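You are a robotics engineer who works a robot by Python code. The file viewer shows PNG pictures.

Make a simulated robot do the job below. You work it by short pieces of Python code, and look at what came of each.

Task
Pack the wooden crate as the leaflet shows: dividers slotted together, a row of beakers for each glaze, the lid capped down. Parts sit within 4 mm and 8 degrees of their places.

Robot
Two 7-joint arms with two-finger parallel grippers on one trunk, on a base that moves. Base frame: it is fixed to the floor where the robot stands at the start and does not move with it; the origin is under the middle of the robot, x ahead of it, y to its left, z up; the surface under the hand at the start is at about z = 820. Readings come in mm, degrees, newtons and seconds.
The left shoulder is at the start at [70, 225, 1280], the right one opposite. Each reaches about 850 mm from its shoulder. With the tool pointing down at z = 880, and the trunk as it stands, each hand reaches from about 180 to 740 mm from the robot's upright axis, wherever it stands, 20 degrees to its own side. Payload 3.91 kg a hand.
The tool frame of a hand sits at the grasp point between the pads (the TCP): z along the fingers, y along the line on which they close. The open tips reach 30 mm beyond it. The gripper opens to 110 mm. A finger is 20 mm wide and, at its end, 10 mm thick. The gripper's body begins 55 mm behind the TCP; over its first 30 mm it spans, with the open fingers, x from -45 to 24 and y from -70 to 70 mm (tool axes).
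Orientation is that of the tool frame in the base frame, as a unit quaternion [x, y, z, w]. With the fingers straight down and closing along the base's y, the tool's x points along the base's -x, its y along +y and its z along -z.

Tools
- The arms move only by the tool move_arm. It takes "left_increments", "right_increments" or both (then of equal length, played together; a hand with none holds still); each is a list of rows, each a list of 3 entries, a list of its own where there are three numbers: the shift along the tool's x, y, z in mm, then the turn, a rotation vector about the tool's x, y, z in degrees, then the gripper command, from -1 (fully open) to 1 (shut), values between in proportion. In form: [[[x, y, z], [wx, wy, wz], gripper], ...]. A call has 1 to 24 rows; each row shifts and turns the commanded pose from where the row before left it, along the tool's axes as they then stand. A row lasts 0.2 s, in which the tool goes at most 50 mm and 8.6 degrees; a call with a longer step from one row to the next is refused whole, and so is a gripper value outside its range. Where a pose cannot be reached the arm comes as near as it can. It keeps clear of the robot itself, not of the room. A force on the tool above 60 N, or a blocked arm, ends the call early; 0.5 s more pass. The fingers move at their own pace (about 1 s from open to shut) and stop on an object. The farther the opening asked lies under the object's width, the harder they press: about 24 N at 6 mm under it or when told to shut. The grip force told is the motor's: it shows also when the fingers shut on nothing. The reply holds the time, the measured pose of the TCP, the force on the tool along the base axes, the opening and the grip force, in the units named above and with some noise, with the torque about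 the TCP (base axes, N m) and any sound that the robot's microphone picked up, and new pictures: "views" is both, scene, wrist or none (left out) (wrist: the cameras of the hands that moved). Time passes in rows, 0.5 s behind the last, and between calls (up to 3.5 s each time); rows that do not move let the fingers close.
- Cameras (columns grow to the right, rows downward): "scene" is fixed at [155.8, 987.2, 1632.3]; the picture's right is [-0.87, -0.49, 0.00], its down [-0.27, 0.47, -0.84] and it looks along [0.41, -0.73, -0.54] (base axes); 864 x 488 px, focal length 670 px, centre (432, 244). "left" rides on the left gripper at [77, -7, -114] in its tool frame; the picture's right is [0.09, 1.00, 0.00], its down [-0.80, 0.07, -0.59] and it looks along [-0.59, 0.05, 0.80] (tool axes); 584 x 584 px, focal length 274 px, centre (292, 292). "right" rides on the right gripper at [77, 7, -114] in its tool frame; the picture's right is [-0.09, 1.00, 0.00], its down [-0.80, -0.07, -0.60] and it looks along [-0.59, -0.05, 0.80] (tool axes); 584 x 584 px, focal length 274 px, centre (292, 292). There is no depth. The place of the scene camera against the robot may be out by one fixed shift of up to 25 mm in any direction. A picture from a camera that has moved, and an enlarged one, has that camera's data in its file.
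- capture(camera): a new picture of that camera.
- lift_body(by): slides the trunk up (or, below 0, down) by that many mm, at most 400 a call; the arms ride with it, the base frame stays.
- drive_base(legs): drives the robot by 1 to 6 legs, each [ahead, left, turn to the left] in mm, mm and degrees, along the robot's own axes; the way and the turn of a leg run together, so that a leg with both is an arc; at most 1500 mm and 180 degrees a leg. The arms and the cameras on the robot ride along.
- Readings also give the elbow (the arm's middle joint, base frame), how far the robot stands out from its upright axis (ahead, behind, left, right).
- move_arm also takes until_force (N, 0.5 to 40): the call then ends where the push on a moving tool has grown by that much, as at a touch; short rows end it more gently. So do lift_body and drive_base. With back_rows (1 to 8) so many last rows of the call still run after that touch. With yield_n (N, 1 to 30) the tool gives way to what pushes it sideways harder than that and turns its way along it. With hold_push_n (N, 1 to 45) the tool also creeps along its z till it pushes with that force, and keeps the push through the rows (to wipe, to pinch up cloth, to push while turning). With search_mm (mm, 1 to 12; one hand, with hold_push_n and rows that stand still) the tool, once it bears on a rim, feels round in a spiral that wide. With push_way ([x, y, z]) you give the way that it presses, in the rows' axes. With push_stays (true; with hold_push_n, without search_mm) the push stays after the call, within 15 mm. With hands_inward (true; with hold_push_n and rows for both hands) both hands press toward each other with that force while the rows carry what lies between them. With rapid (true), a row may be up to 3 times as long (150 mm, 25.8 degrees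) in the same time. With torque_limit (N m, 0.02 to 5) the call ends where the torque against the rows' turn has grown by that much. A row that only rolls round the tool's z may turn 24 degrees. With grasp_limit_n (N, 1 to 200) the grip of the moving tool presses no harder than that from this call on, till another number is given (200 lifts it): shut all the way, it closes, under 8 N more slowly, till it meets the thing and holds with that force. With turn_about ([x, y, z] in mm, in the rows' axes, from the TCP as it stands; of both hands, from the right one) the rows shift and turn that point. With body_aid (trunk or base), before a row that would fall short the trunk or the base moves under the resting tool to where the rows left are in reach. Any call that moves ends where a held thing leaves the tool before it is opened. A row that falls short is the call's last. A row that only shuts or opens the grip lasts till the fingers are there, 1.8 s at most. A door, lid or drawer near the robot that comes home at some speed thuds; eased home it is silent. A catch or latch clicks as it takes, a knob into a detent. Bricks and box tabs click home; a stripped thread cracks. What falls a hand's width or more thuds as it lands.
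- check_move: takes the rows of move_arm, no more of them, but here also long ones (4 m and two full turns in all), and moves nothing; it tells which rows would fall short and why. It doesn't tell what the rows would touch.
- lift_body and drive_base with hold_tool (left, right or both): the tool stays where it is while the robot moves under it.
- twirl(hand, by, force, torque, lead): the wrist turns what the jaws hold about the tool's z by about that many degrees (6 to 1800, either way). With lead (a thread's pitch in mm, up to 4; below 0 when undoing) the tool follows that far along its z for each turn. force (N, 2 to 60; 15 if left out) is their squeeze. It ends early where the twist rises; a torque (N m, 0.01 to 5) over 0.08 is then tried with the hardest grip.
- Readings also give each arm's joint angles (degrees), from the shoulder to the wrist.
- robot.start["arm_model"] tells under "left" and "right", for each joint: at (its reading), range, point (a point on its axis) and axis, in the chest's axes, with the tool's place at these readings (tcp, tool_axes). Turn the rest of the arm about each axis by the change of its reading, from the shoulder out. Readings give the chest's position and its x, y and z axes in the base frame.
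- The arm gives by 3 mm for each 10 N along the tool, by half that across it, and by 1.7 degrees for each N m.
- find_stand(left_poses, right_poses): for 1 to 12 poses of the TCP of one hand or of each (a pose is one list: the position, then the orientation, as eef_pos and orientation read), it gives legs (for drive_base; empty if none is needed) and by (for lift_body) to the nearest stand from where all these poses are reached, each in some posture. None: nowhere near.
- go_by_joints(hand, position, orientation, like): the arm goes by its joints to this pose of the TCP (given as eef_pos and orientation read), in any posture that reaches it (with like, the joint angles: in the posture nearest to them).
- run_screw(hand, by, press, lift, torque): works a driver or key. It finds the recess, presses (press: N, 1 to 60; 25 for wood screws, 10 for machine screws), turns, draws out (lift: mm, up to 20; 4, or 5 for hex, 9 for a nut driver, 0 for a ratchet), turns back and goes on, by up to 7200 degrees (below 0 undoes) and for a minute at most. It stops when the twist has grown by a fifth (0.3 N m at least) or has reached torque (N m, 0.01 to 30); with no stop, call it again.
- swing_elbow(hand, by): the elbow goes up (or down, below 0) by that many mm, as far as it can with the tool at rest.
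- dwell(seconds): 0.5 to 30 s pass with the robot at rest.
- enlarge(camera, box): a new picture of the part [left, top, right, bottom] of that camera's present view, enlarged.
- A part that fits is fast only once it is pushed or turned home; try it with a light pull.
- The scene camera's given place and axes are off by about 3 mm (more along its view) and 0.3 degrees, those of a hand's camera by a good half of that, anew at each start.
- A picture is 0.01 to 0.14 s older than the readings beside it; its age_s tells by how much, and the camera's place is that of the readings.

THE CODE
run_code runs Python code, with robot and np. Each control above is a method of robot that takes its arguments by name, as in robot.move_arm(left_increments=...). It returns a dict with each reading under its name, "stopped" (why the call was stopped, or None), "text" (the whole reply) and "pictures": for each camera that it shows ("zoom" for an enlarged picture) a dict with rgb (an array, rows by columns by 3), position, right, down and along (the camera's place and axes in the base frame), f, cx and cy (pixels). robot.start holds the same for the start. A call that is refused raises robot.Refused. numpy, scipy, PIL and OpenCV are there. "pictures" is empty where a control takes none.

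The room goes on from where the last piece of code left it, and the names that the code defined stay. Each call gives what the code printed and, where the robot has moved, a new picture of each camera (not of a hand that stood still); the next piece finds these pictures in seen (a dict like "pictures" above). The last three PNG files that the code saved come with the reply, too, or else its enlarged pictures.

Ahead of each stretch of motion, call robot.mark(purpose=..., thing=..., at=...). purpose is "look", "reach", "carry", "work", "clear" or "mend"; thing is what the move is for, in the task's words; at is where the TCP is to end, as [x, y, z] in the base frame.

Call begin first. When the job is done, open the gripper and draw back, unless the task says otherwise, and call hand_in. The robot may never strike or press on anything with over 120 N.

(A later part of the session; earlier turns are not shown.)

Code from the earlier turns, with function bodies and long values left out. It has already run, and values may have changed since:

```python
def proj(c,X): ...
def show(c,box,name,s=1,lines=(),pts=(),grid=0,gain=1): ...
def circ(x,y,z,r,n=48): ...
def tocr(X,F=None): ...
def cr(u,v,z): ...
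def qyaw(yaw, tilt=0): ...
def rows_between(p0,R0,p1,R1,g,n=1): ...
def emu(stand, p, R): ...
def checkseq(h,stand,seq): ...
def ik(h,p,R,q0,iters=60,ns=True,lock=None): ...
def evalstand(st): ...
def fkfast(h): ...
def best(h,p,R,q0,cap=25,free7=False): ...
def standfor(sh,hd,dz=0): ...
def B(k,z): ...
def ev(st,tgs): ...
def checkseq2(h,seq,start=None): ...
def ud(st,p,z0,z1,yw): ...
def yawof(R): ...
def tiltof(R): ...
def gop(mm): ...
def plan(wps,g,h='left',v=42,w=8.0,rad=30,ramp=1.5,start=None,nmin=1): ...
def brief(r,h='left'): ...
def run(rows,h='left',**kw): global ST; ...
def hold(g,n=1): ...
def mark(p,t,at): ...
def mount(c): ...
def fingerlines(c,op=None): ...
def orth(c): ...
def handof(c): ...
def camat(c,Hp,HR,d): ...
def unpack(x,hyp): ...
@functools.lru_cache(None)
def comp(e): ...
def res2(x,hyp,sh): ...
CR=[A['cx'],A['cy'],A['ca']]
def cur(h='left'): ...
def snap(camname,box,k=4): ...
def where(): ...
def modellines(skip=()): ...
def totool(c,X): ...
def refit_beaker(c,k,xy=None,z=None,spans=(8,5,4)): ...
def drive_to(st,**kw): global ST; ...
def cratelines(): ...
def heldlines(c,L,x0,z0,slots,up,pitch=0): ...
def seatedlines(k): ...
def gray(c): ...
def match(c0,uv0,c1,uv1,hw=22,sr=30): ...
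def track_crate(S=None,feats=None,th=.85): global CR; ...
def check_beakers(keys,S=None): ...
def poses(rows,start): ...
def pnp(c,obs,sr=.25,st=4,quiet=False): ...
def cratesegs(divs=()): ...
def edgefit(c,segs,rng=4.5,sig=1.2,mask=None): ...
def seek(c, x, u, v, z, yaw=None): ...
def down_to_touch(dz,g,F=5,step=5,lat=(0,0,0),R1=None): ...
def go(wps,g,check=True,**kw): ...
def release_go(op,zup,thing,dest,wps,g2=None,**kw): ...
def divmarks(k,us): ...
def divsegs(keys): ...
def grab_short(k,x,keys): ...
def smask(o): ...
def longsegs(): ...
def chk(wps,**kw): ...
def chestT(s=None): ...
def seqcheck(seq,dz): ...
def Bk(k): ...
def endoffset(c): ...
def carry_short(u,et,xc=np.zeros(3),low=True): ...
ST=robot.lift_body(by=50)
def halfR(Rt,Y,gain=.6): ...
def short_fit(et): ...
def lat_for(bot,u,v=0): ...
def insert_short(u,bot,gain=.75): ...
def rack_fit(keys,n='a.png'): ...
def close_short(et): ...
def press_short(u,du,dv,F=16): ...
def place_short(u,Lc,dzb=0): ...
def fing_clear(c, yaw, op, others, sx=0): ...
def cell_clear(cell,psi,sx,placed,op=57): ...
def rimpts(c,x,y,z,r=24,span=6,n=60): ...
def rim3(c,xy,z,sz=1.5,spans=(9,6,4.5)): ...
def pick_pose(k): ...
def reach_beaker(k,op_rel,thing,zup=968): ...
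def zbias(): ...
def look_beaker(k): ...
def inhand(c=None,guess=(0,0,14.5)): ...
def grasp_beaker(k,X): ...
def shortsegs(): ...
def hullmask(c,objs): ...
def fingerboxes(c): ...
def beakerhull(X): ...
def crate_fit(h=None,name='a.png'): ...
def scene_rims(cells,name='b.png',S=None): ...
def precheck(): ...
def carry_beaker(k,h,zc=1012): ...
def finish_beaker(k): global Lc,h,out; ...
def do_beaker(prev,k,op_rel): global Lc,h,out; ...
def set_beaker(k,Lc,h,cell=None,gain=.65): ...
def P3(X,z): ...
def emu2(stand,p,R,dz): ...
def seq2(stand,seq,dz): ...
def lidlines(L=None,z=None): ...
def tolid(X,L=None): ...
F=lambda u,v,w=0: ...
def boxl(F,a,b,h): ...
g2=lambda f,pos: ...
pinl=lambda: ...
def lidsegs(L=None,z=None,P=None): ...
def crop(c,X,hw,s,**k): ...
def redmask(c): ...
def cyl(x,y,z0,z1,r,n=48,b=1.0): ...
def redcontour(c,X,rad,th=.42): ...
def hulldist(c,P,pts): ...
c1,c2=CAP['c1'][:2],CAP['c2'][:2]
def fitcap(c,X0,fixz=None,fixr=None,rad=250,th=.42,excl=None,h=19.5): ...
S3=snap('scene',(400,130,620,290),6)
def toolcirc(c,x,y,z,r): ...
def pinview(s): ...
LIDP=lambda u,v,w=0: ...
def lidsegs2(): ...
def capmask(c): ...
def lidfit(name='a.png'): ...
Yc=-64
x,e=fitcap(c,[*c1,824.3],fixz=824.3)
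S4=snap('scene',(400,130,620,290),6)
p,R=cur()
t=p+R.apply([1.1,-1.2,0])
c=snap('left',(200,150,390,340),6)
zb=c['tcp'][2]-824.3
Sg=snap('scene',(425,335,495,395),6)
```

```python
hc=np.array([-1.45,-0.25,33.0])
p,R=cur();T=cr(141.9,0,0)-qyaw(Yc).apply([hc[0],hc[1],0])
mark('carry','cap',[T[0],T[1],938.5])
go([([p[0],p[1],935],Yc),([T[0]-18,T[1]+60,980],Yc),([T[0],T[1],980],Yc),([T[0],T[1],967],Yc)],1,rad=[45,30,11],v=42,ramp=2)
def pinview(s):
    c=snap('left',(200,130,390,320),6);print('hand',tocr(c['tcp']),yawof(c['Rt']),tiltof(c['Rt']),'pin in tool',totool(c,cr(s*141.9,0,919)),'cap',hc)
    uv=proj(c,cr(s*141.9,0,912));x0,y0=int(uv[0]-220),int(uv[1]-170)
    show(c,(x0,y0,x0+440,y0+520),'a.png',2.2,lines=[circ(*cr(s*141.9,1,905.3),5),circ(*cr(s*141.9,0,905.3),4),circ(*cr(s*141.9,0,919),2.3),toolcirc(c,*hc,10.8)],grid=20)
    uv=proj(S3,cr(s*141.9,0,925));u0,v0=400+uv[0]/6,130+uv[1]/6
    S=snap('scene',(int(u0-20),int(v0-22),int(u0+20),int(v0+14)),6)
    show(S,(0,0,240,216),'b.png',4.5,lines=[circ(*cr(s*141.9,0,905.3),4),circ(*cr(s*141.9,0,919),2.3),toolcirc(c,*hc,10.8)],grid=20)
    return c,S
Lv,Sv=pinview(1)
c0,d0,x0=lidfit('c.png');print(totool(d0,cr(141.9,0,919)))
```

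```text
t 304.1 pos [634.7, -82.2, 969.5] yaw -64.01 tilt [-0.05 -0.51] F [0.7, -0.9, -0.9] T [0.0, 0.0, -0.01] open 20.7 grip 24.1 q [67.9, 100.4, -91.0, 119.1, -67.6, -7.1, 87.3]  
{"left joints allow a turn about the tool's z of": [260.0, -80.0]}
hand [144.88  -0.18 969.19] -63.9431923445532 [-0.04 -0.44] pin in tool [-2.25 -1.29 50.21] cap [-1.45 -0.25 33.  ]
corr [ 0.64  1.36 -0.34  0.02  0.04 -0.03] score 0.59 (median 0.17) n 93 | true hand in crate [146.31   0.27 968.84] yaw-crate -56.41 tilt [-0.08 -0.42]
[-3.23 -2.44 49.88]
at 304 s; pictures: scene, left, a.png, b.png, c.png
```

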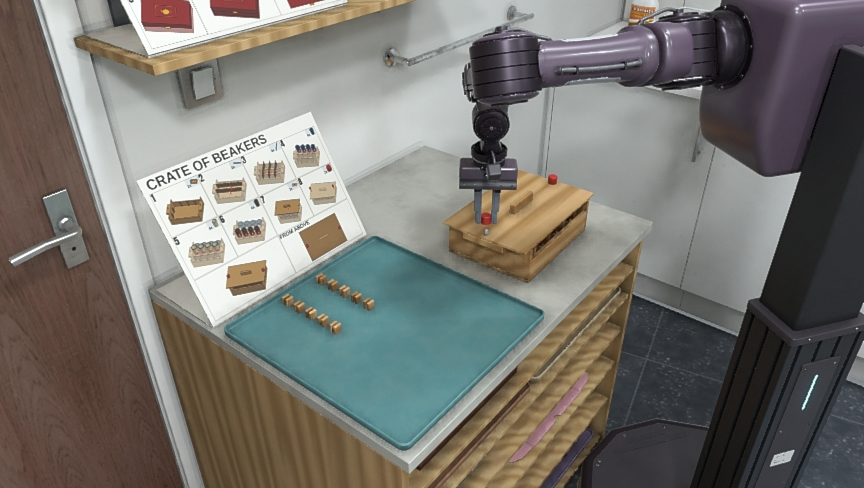

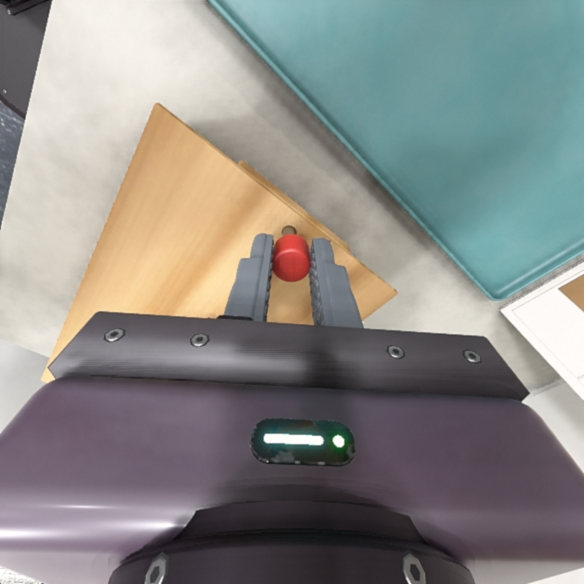

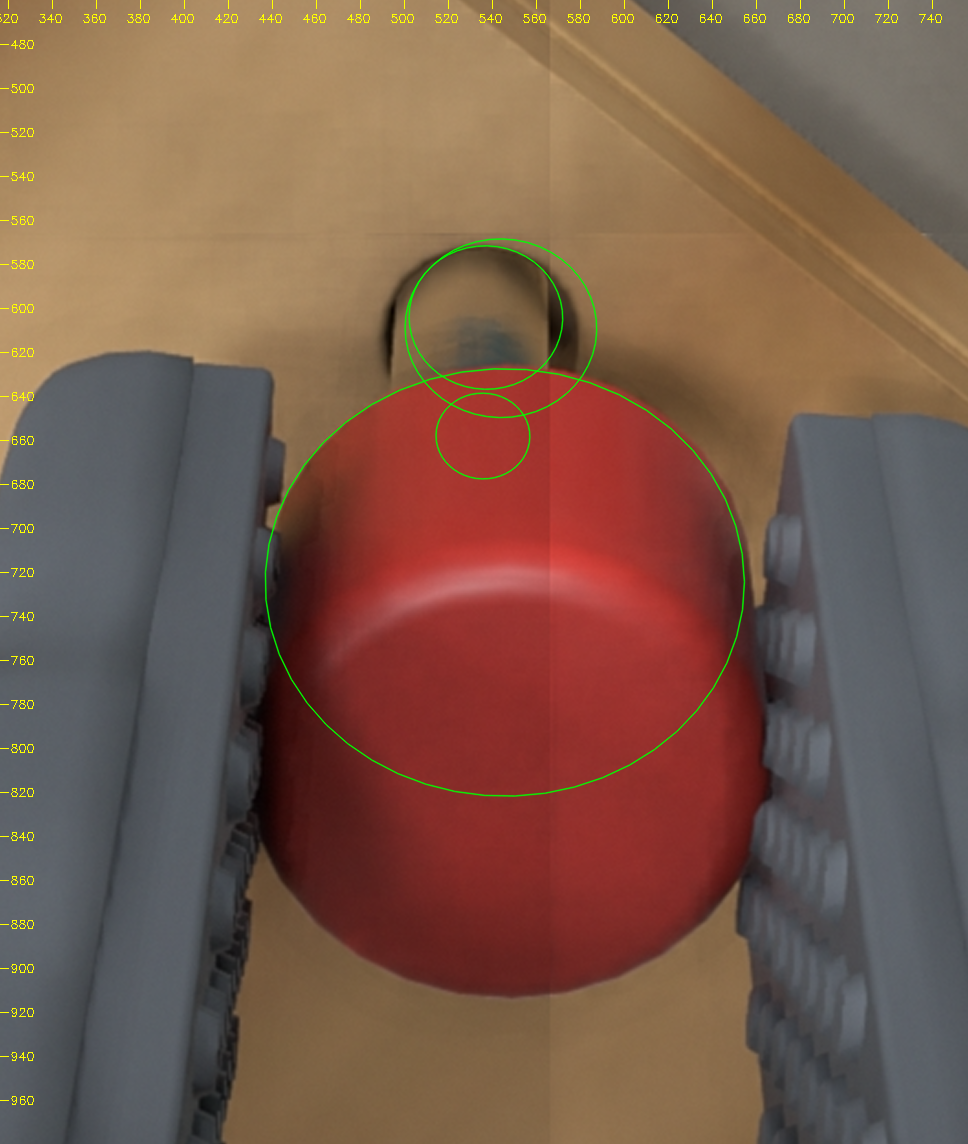

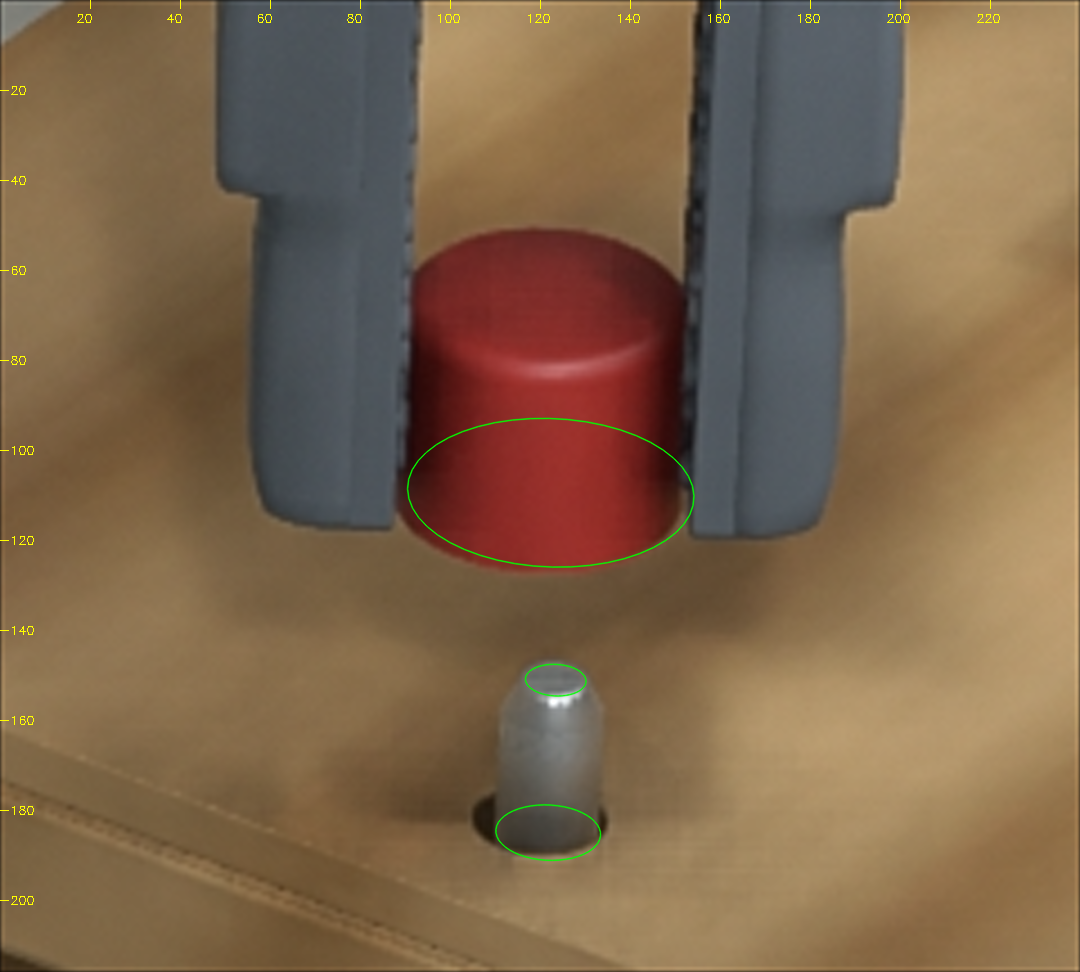

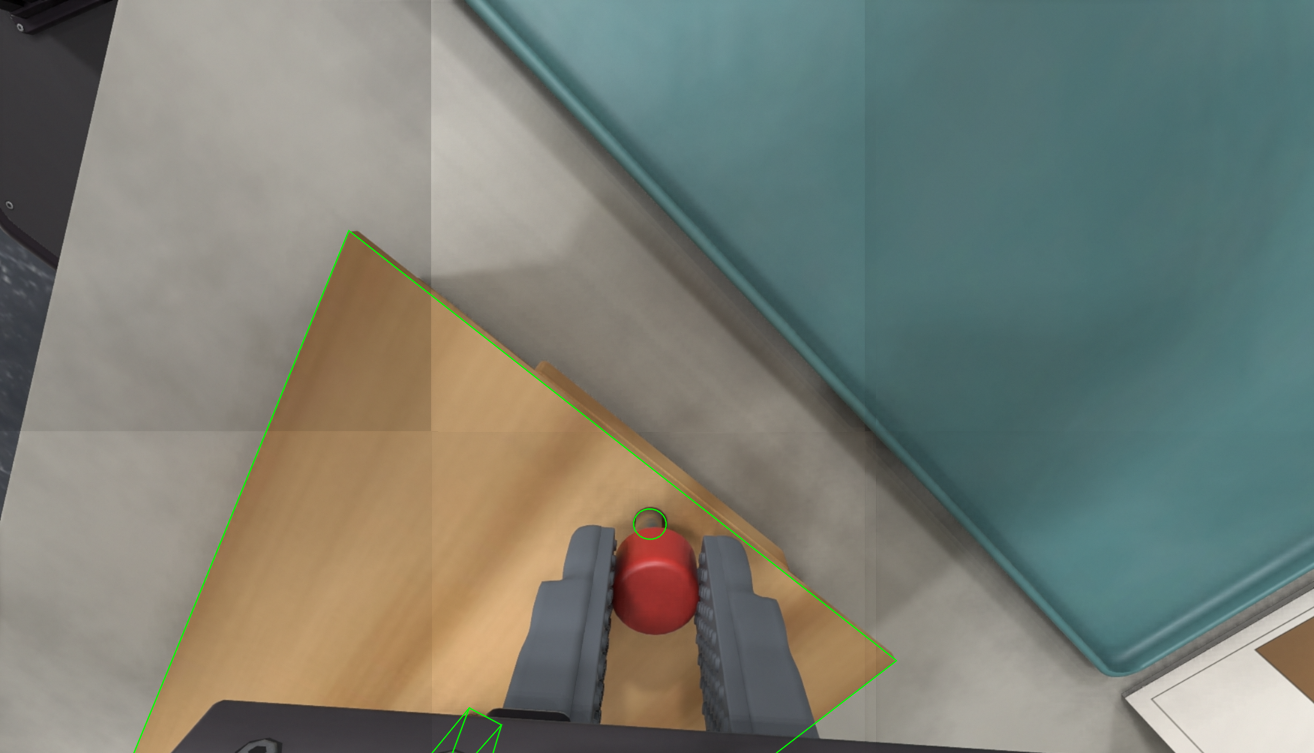

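```python
p,R=cur();lat=R.apply([-1.0,-1.2,0]);lat[2]=0
Rh=halfR(Lv['Rt'],Yc,.6)
go([(p+lat+[0,0,-8],Rh),(p+lat+[0,0,-14],Rh)],1,rad=[3],v=6,until_force=4)
Lv,Sv=pinview(1)
c0,d0,x0=lidfit('c.png');print(totool(d0,cr(141.9,0,919)))
```

```text
t 305.2 pos [634.0, -86.1, 955.8] yaw -64.01 tilt [-0.09 -0.35] F [-0.6, -0.1, 0.2] T [-0.01, 0.0, 0.05] open 20.7 grip 23.8 q [66.5, 98.7, -92.3, 117.8, -65.0, -8.3, 87.3]  
{"left joints allow a turn about the tool's z of": [260.0, -80.0]}
hand [143.03  -0.92 954.37] -63.912052175292 [-0.15 -0.32] pin in tool [-1.32  0.31 35.37] cap [-1.45 -0.25 33.  ]
corr [ 1.22 -1.   -0.19 -0.02  0.04 -0.02] score 0.61 (median 0.16) n 87 | true hand in crate [142.2    0.42 954.17] yaw-crate -56.38 tilt [-0.19 -0.34]
[ 0.12 -0.32 35.17]
at 305 s; pictures: scene, left, a.png, b.png, c.png
```

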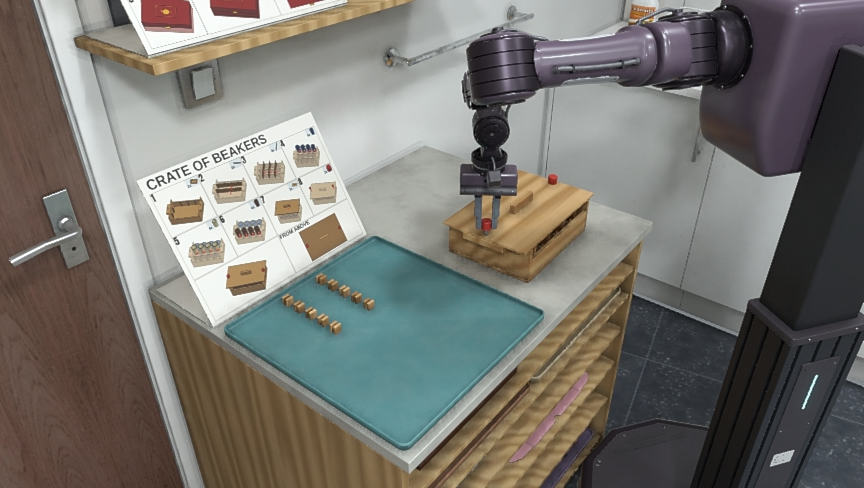

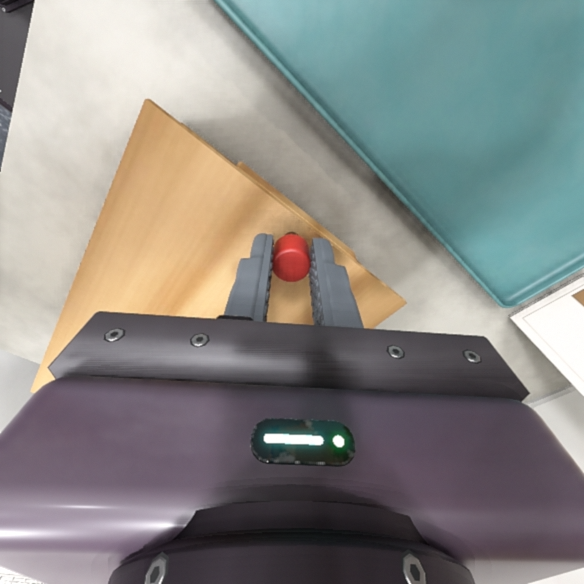

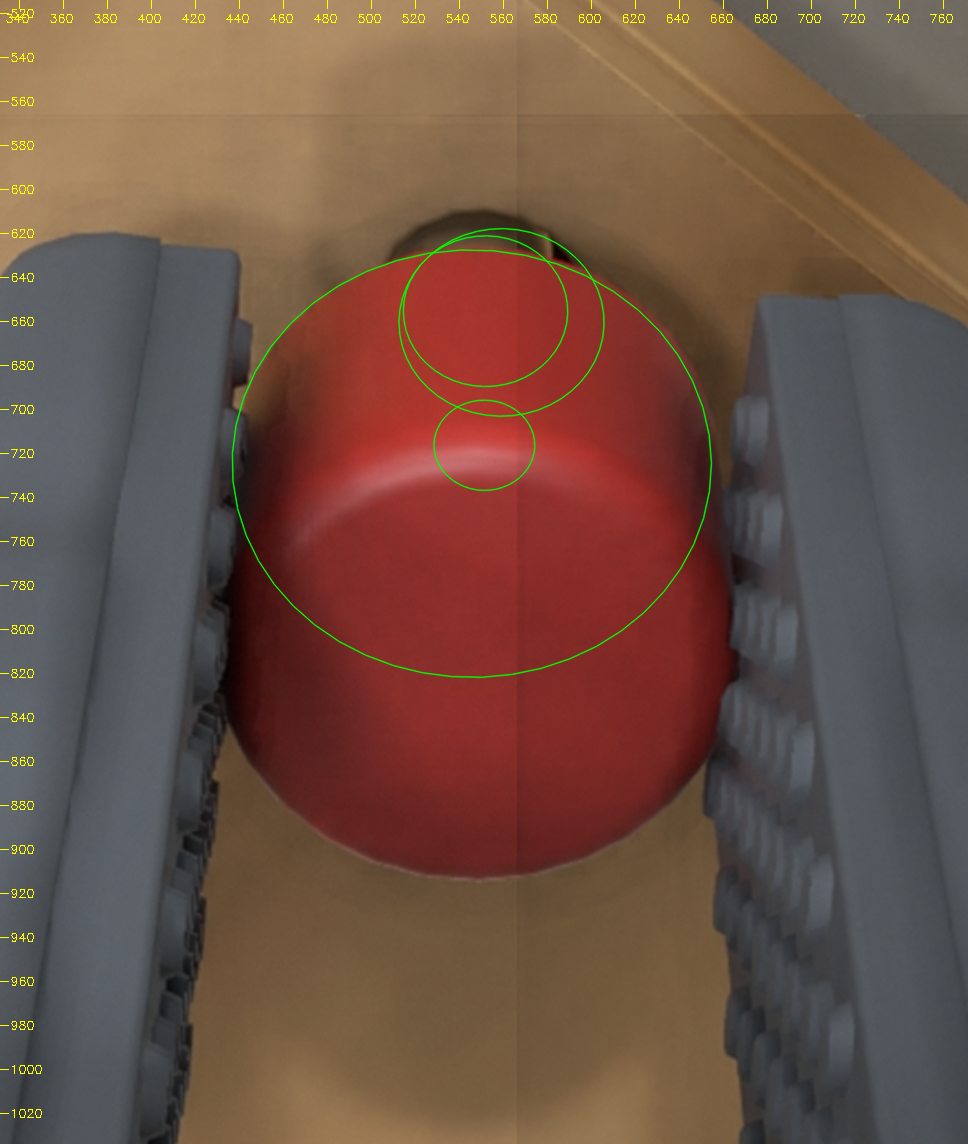

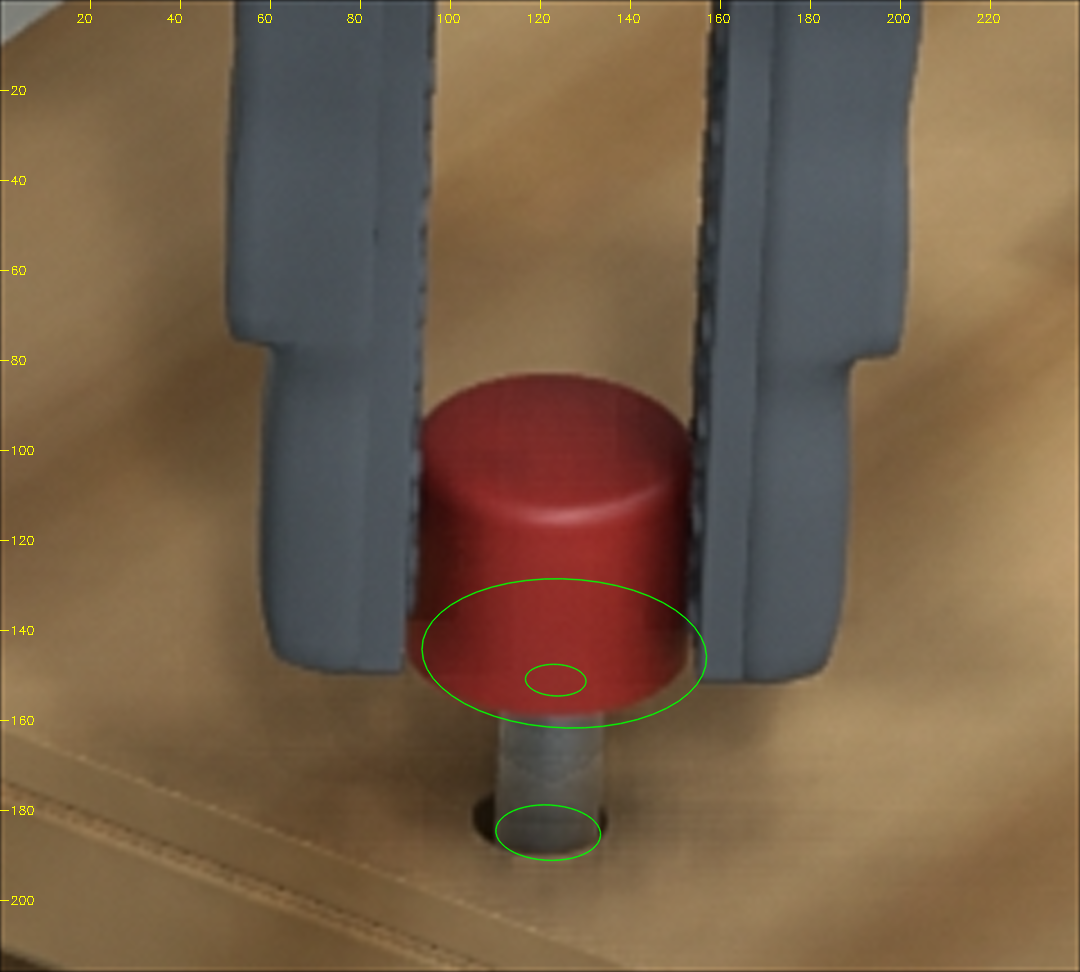

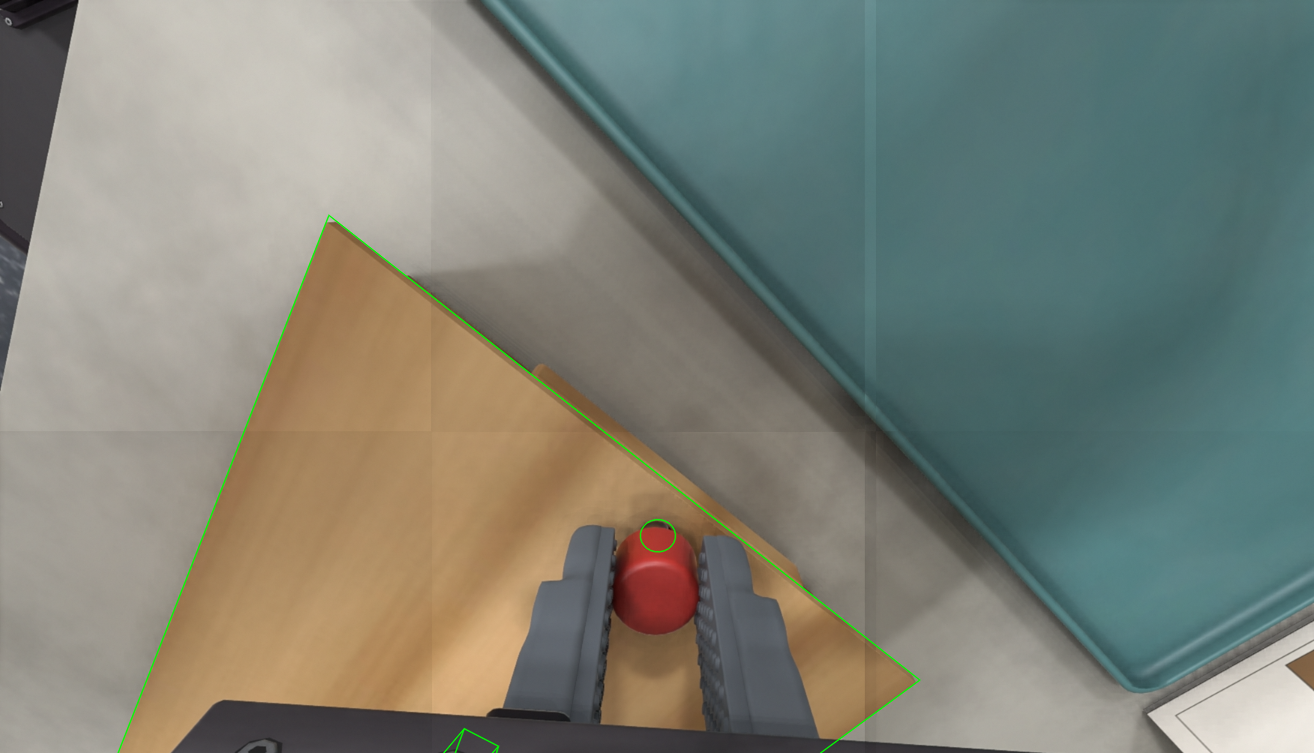

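```python
mark('work','cap',[T[0],T[1],938.5])
p,R=cur();lat=R.apply([0.6,-0.2,0]);lat[2]=0
down_to_touch(24.5,1,F=22,step=3,lat=lat)
print(ST['text'][:160],ST.get('heard'))
Lv,Sv=pinview(1)
```

```text
t 307.5 pos [633.5, -84.0, 938.6] yaw -64.01 tilt [0.16 0.04] F [-2.1, 4.8, 18.0] T [0.05, 0.05, 0.05] open 20.8 grip 24.0 q [64.6, 96.8, -93.7, 115.9, -62.3, -9.7, 86.9]  
{"left joints allow a turn about the tool's z of": [260.0, -80.0], 'heard': 'snap'}
time_s: 307.5
left_eef_pos: [633.5, -84.0, 938.6]
left_orientation: [0.53, 0.848, 0.001, 0.001]
left_force: [-2.1, 4.8, 18.0]
left_ft_torque: [0.05, 0.05, 0.05] snap
hand [143.29  -1.66 938.06] -63.83139645420701 [0.16 0.13] pin in tool [-2.09  0.55 19.06] cap [-1.45 -0.25 33.  ]
at 308 s; pictures: scene, left, a.png, b.png
```

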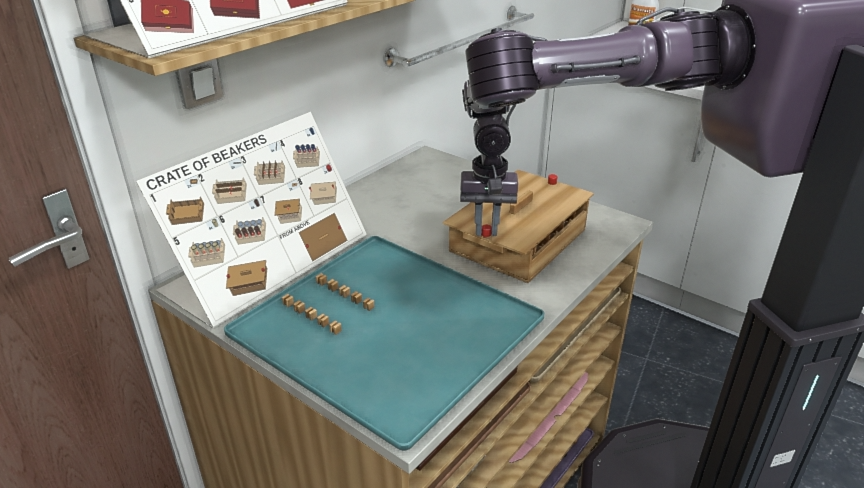

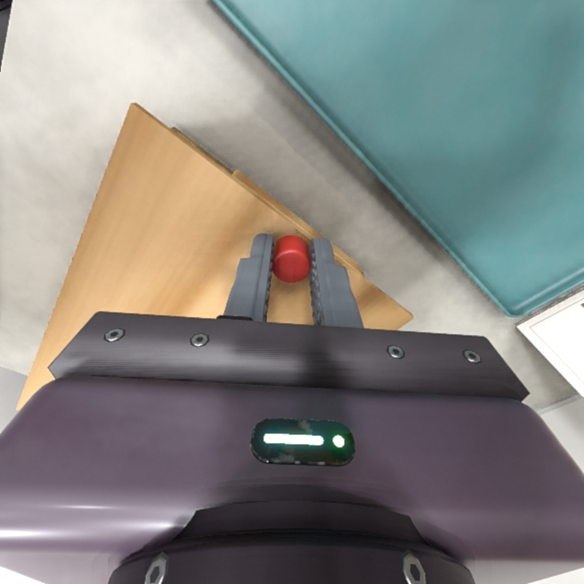

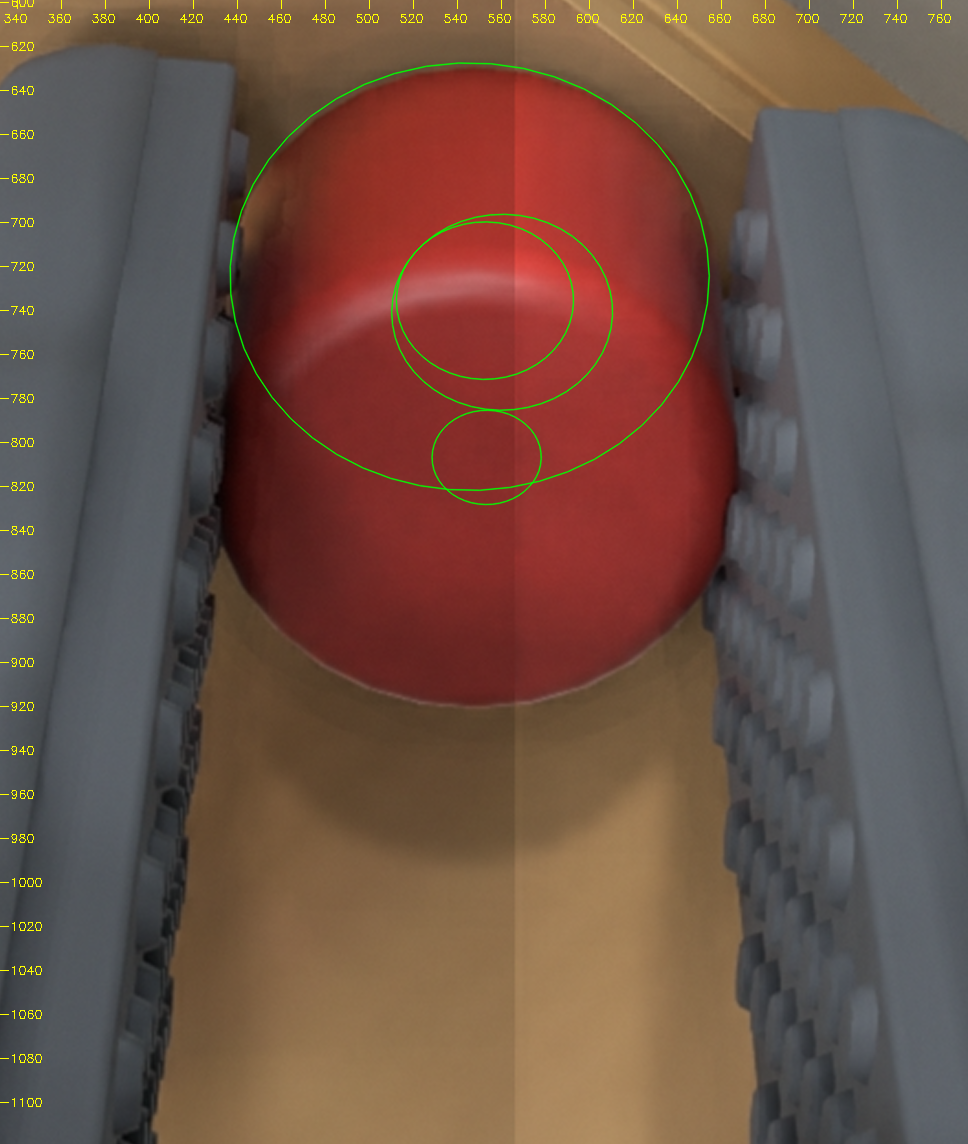

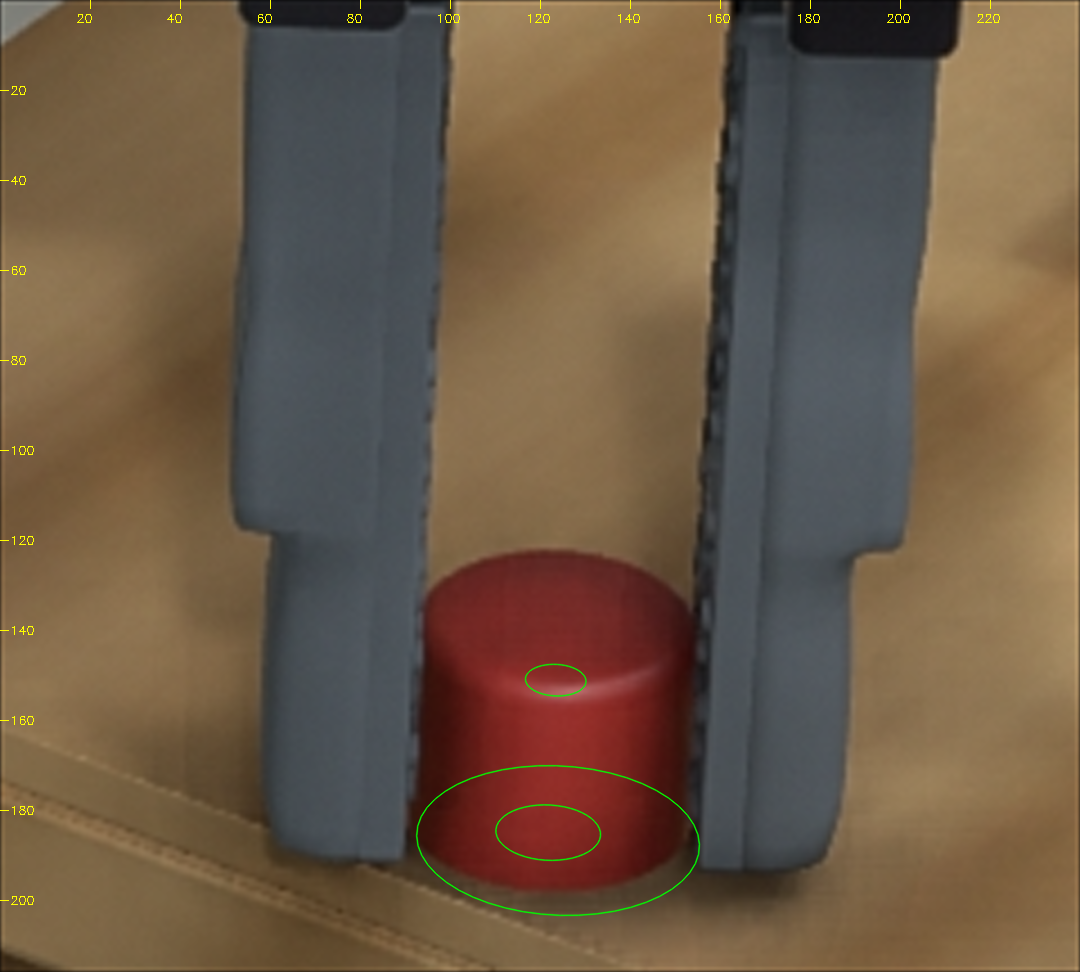

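```python
run([[[0,0,-d],[0,0,0],1.0] for d in(3,2.5,1.6,.9,.5)]+hold(1,3))
print(ST['text'][:200]);print(cur()[0])
```

```text
t 309.2 pos [633.8, -84.2, 938.2] yaw -64.11 tilt [-0.1   0.06] F [-2.6, 2.2, -5.8] T [0.08, -0.02, 0.01] open 20.7 grip 24.0 q [64.6, 97.0, -93.5, 116.4, -62.6, -9.7, 87.2]  
{"left joints allow a turn about the tool's z of": [260.0, -80.0]}
time_s: 309.2
left_eef_pos: [633.8, -84.2, 938.2]
left_orientation: [0.531, 0.848, 0.0, -0.001]
left_force: [-2.6, 2.2, -5.8]
left_mean force: [-2.29, 1.54, -5.2]
left_ft_torque: [0.08, -0.02, 0.01]
l
[632.93 -83.4  938.13]
at 309 s; pictures: scene
```

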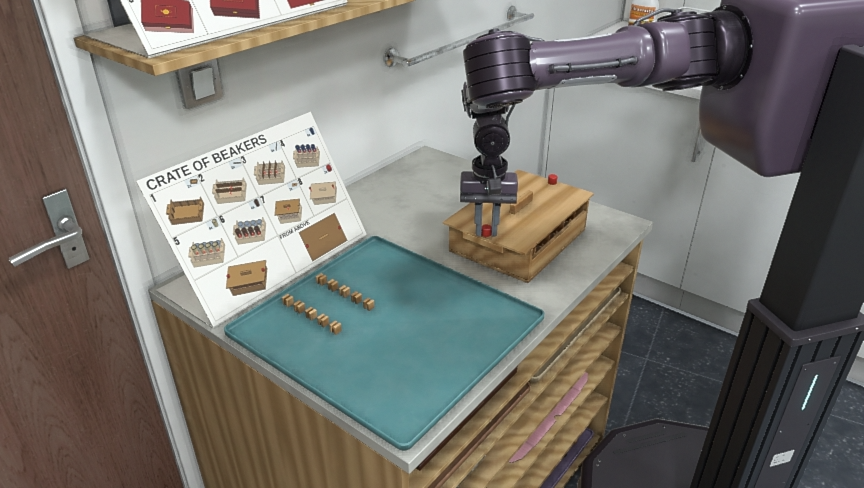

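```python
p,R=cur()
end=[p[0]+15,p[1]+15,1060]
print(robot.check_move(left_increments=plan([([p[0],p[1],1000],R),(end,R)],-1))['text'][:200])
mark('clear','cap',end)
run([[[0,0,1.6],[0,0,0],1.0]]+hold(gop(40)))
p,R=cur()
go([([p[0],p[1],1000],R),(end,R)],-1,rad=[25],v=32)
S5=snap('scene',(400,130,620,290),6)
show(S5,(200,100,1200,960),'b.png',1.3)
show(S5,(200,100,1200,960),'a.png',1.3,lines=lidlines((*cr(0,0,0)[:2],CR[2]),905.3)[:1]+[circ(*cr(s*141.9,0,z),10.8) for s in(-1,1) for z in(905.3,905.3+18)])
SF=snap('scene',(130,105,375,330),5);show(SF,(0,0,1225,1125),'c.png',1)
```

```text
every row is in reach
t 310.8 pos [634.0, -83.6, 938.5] yaw -64.01 tilt [-0.1   0.06] F [-1.1, -0.7, -0.1] T [0.02, -0.01, -0.02] open 39.6 grip 0.1 q [64.5, 97.1, -93.4, 116.3, -62.6, -9.6, 87.0]  
{"left joints allow a turn about the tool's z of": [260.0, -80.0]}
t 312.5 pos [646.6, -68.6, 1058.5] yaw -64.01 tilt [-0.12 -0.19] F [1.5, 0.1, -0.3] T [-0.01, 0.0, 0.0] open 109.4 grip 0.1 q [65.8, 106.5, -71.5, 122.3, -82.1, 3.2, 87.3]  
{"left joints allow a turn about the tool's z of": [260.0, -80.0]}
at 312 s; pictures: scene, left, b.png, a.png, c.png
```

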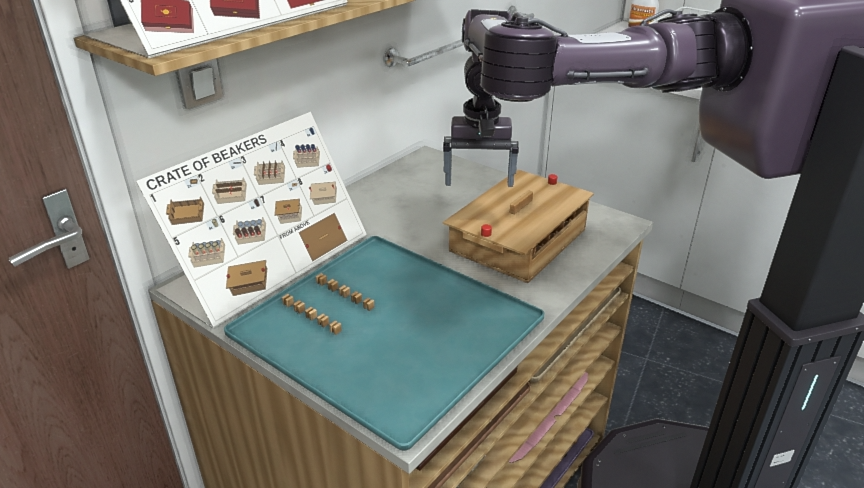

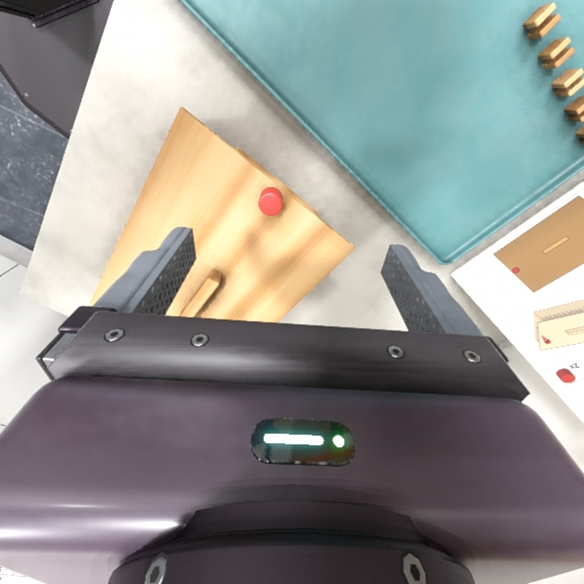

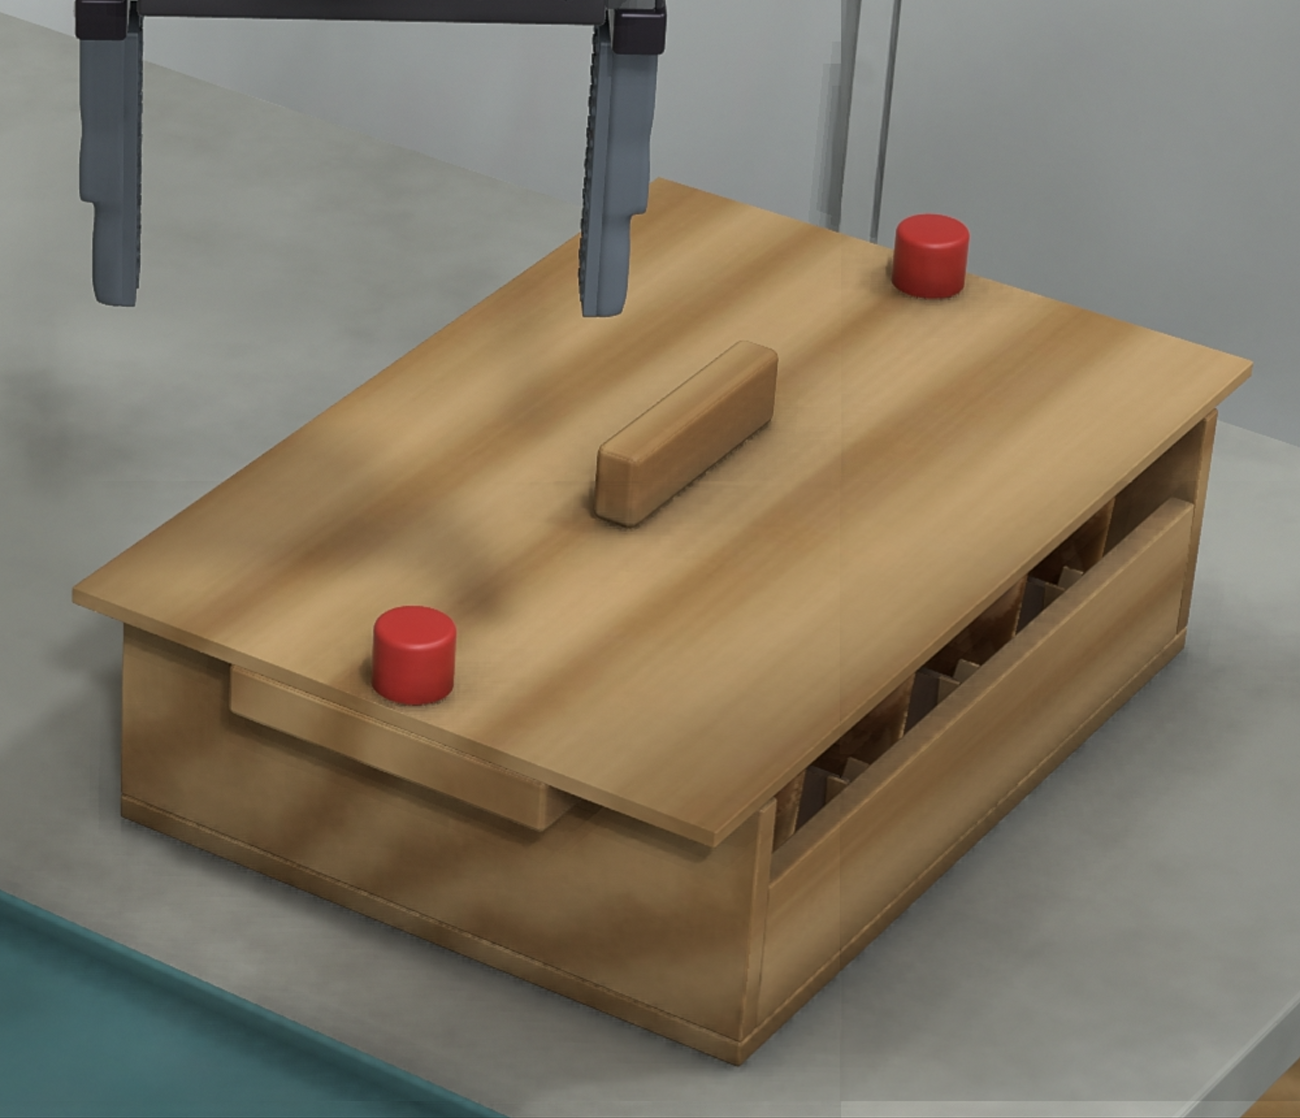

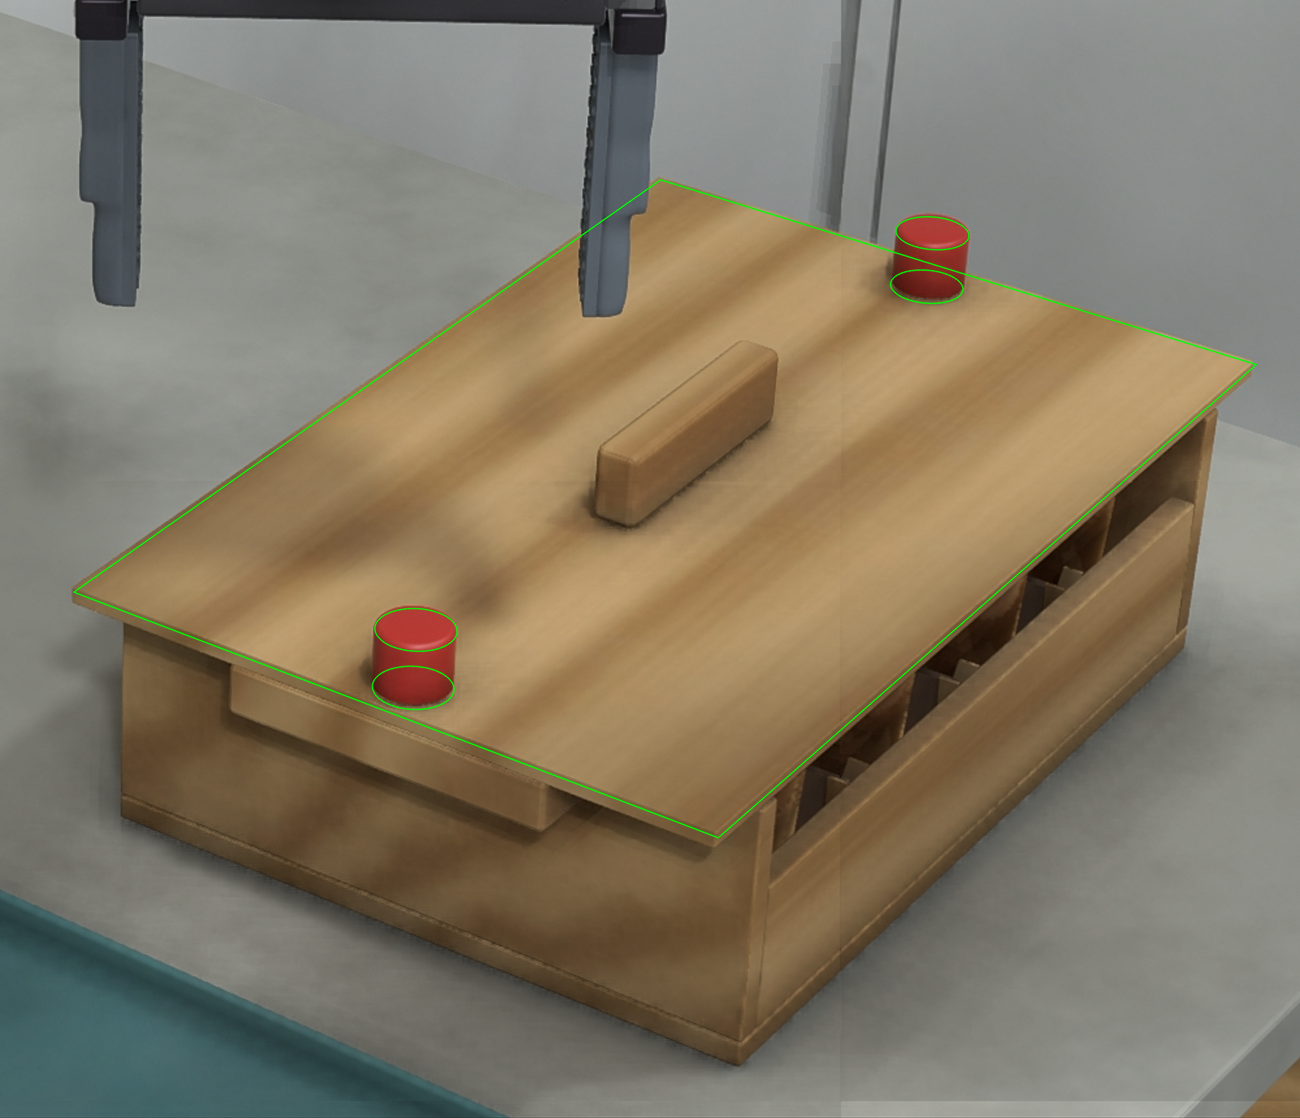

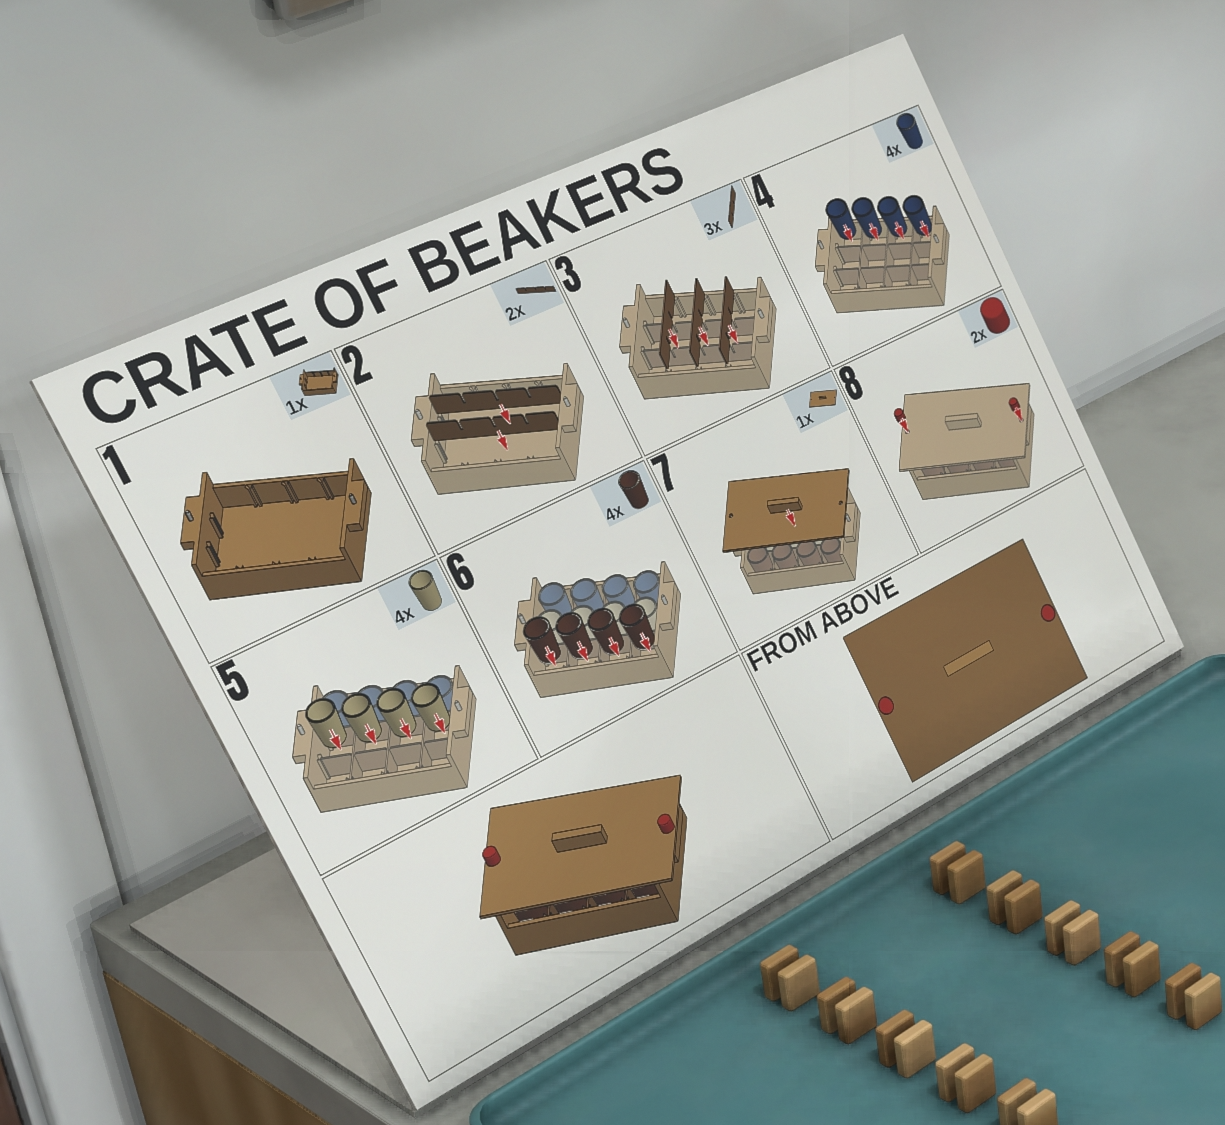

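Request:
hand_in()

```text
Handed in.
```

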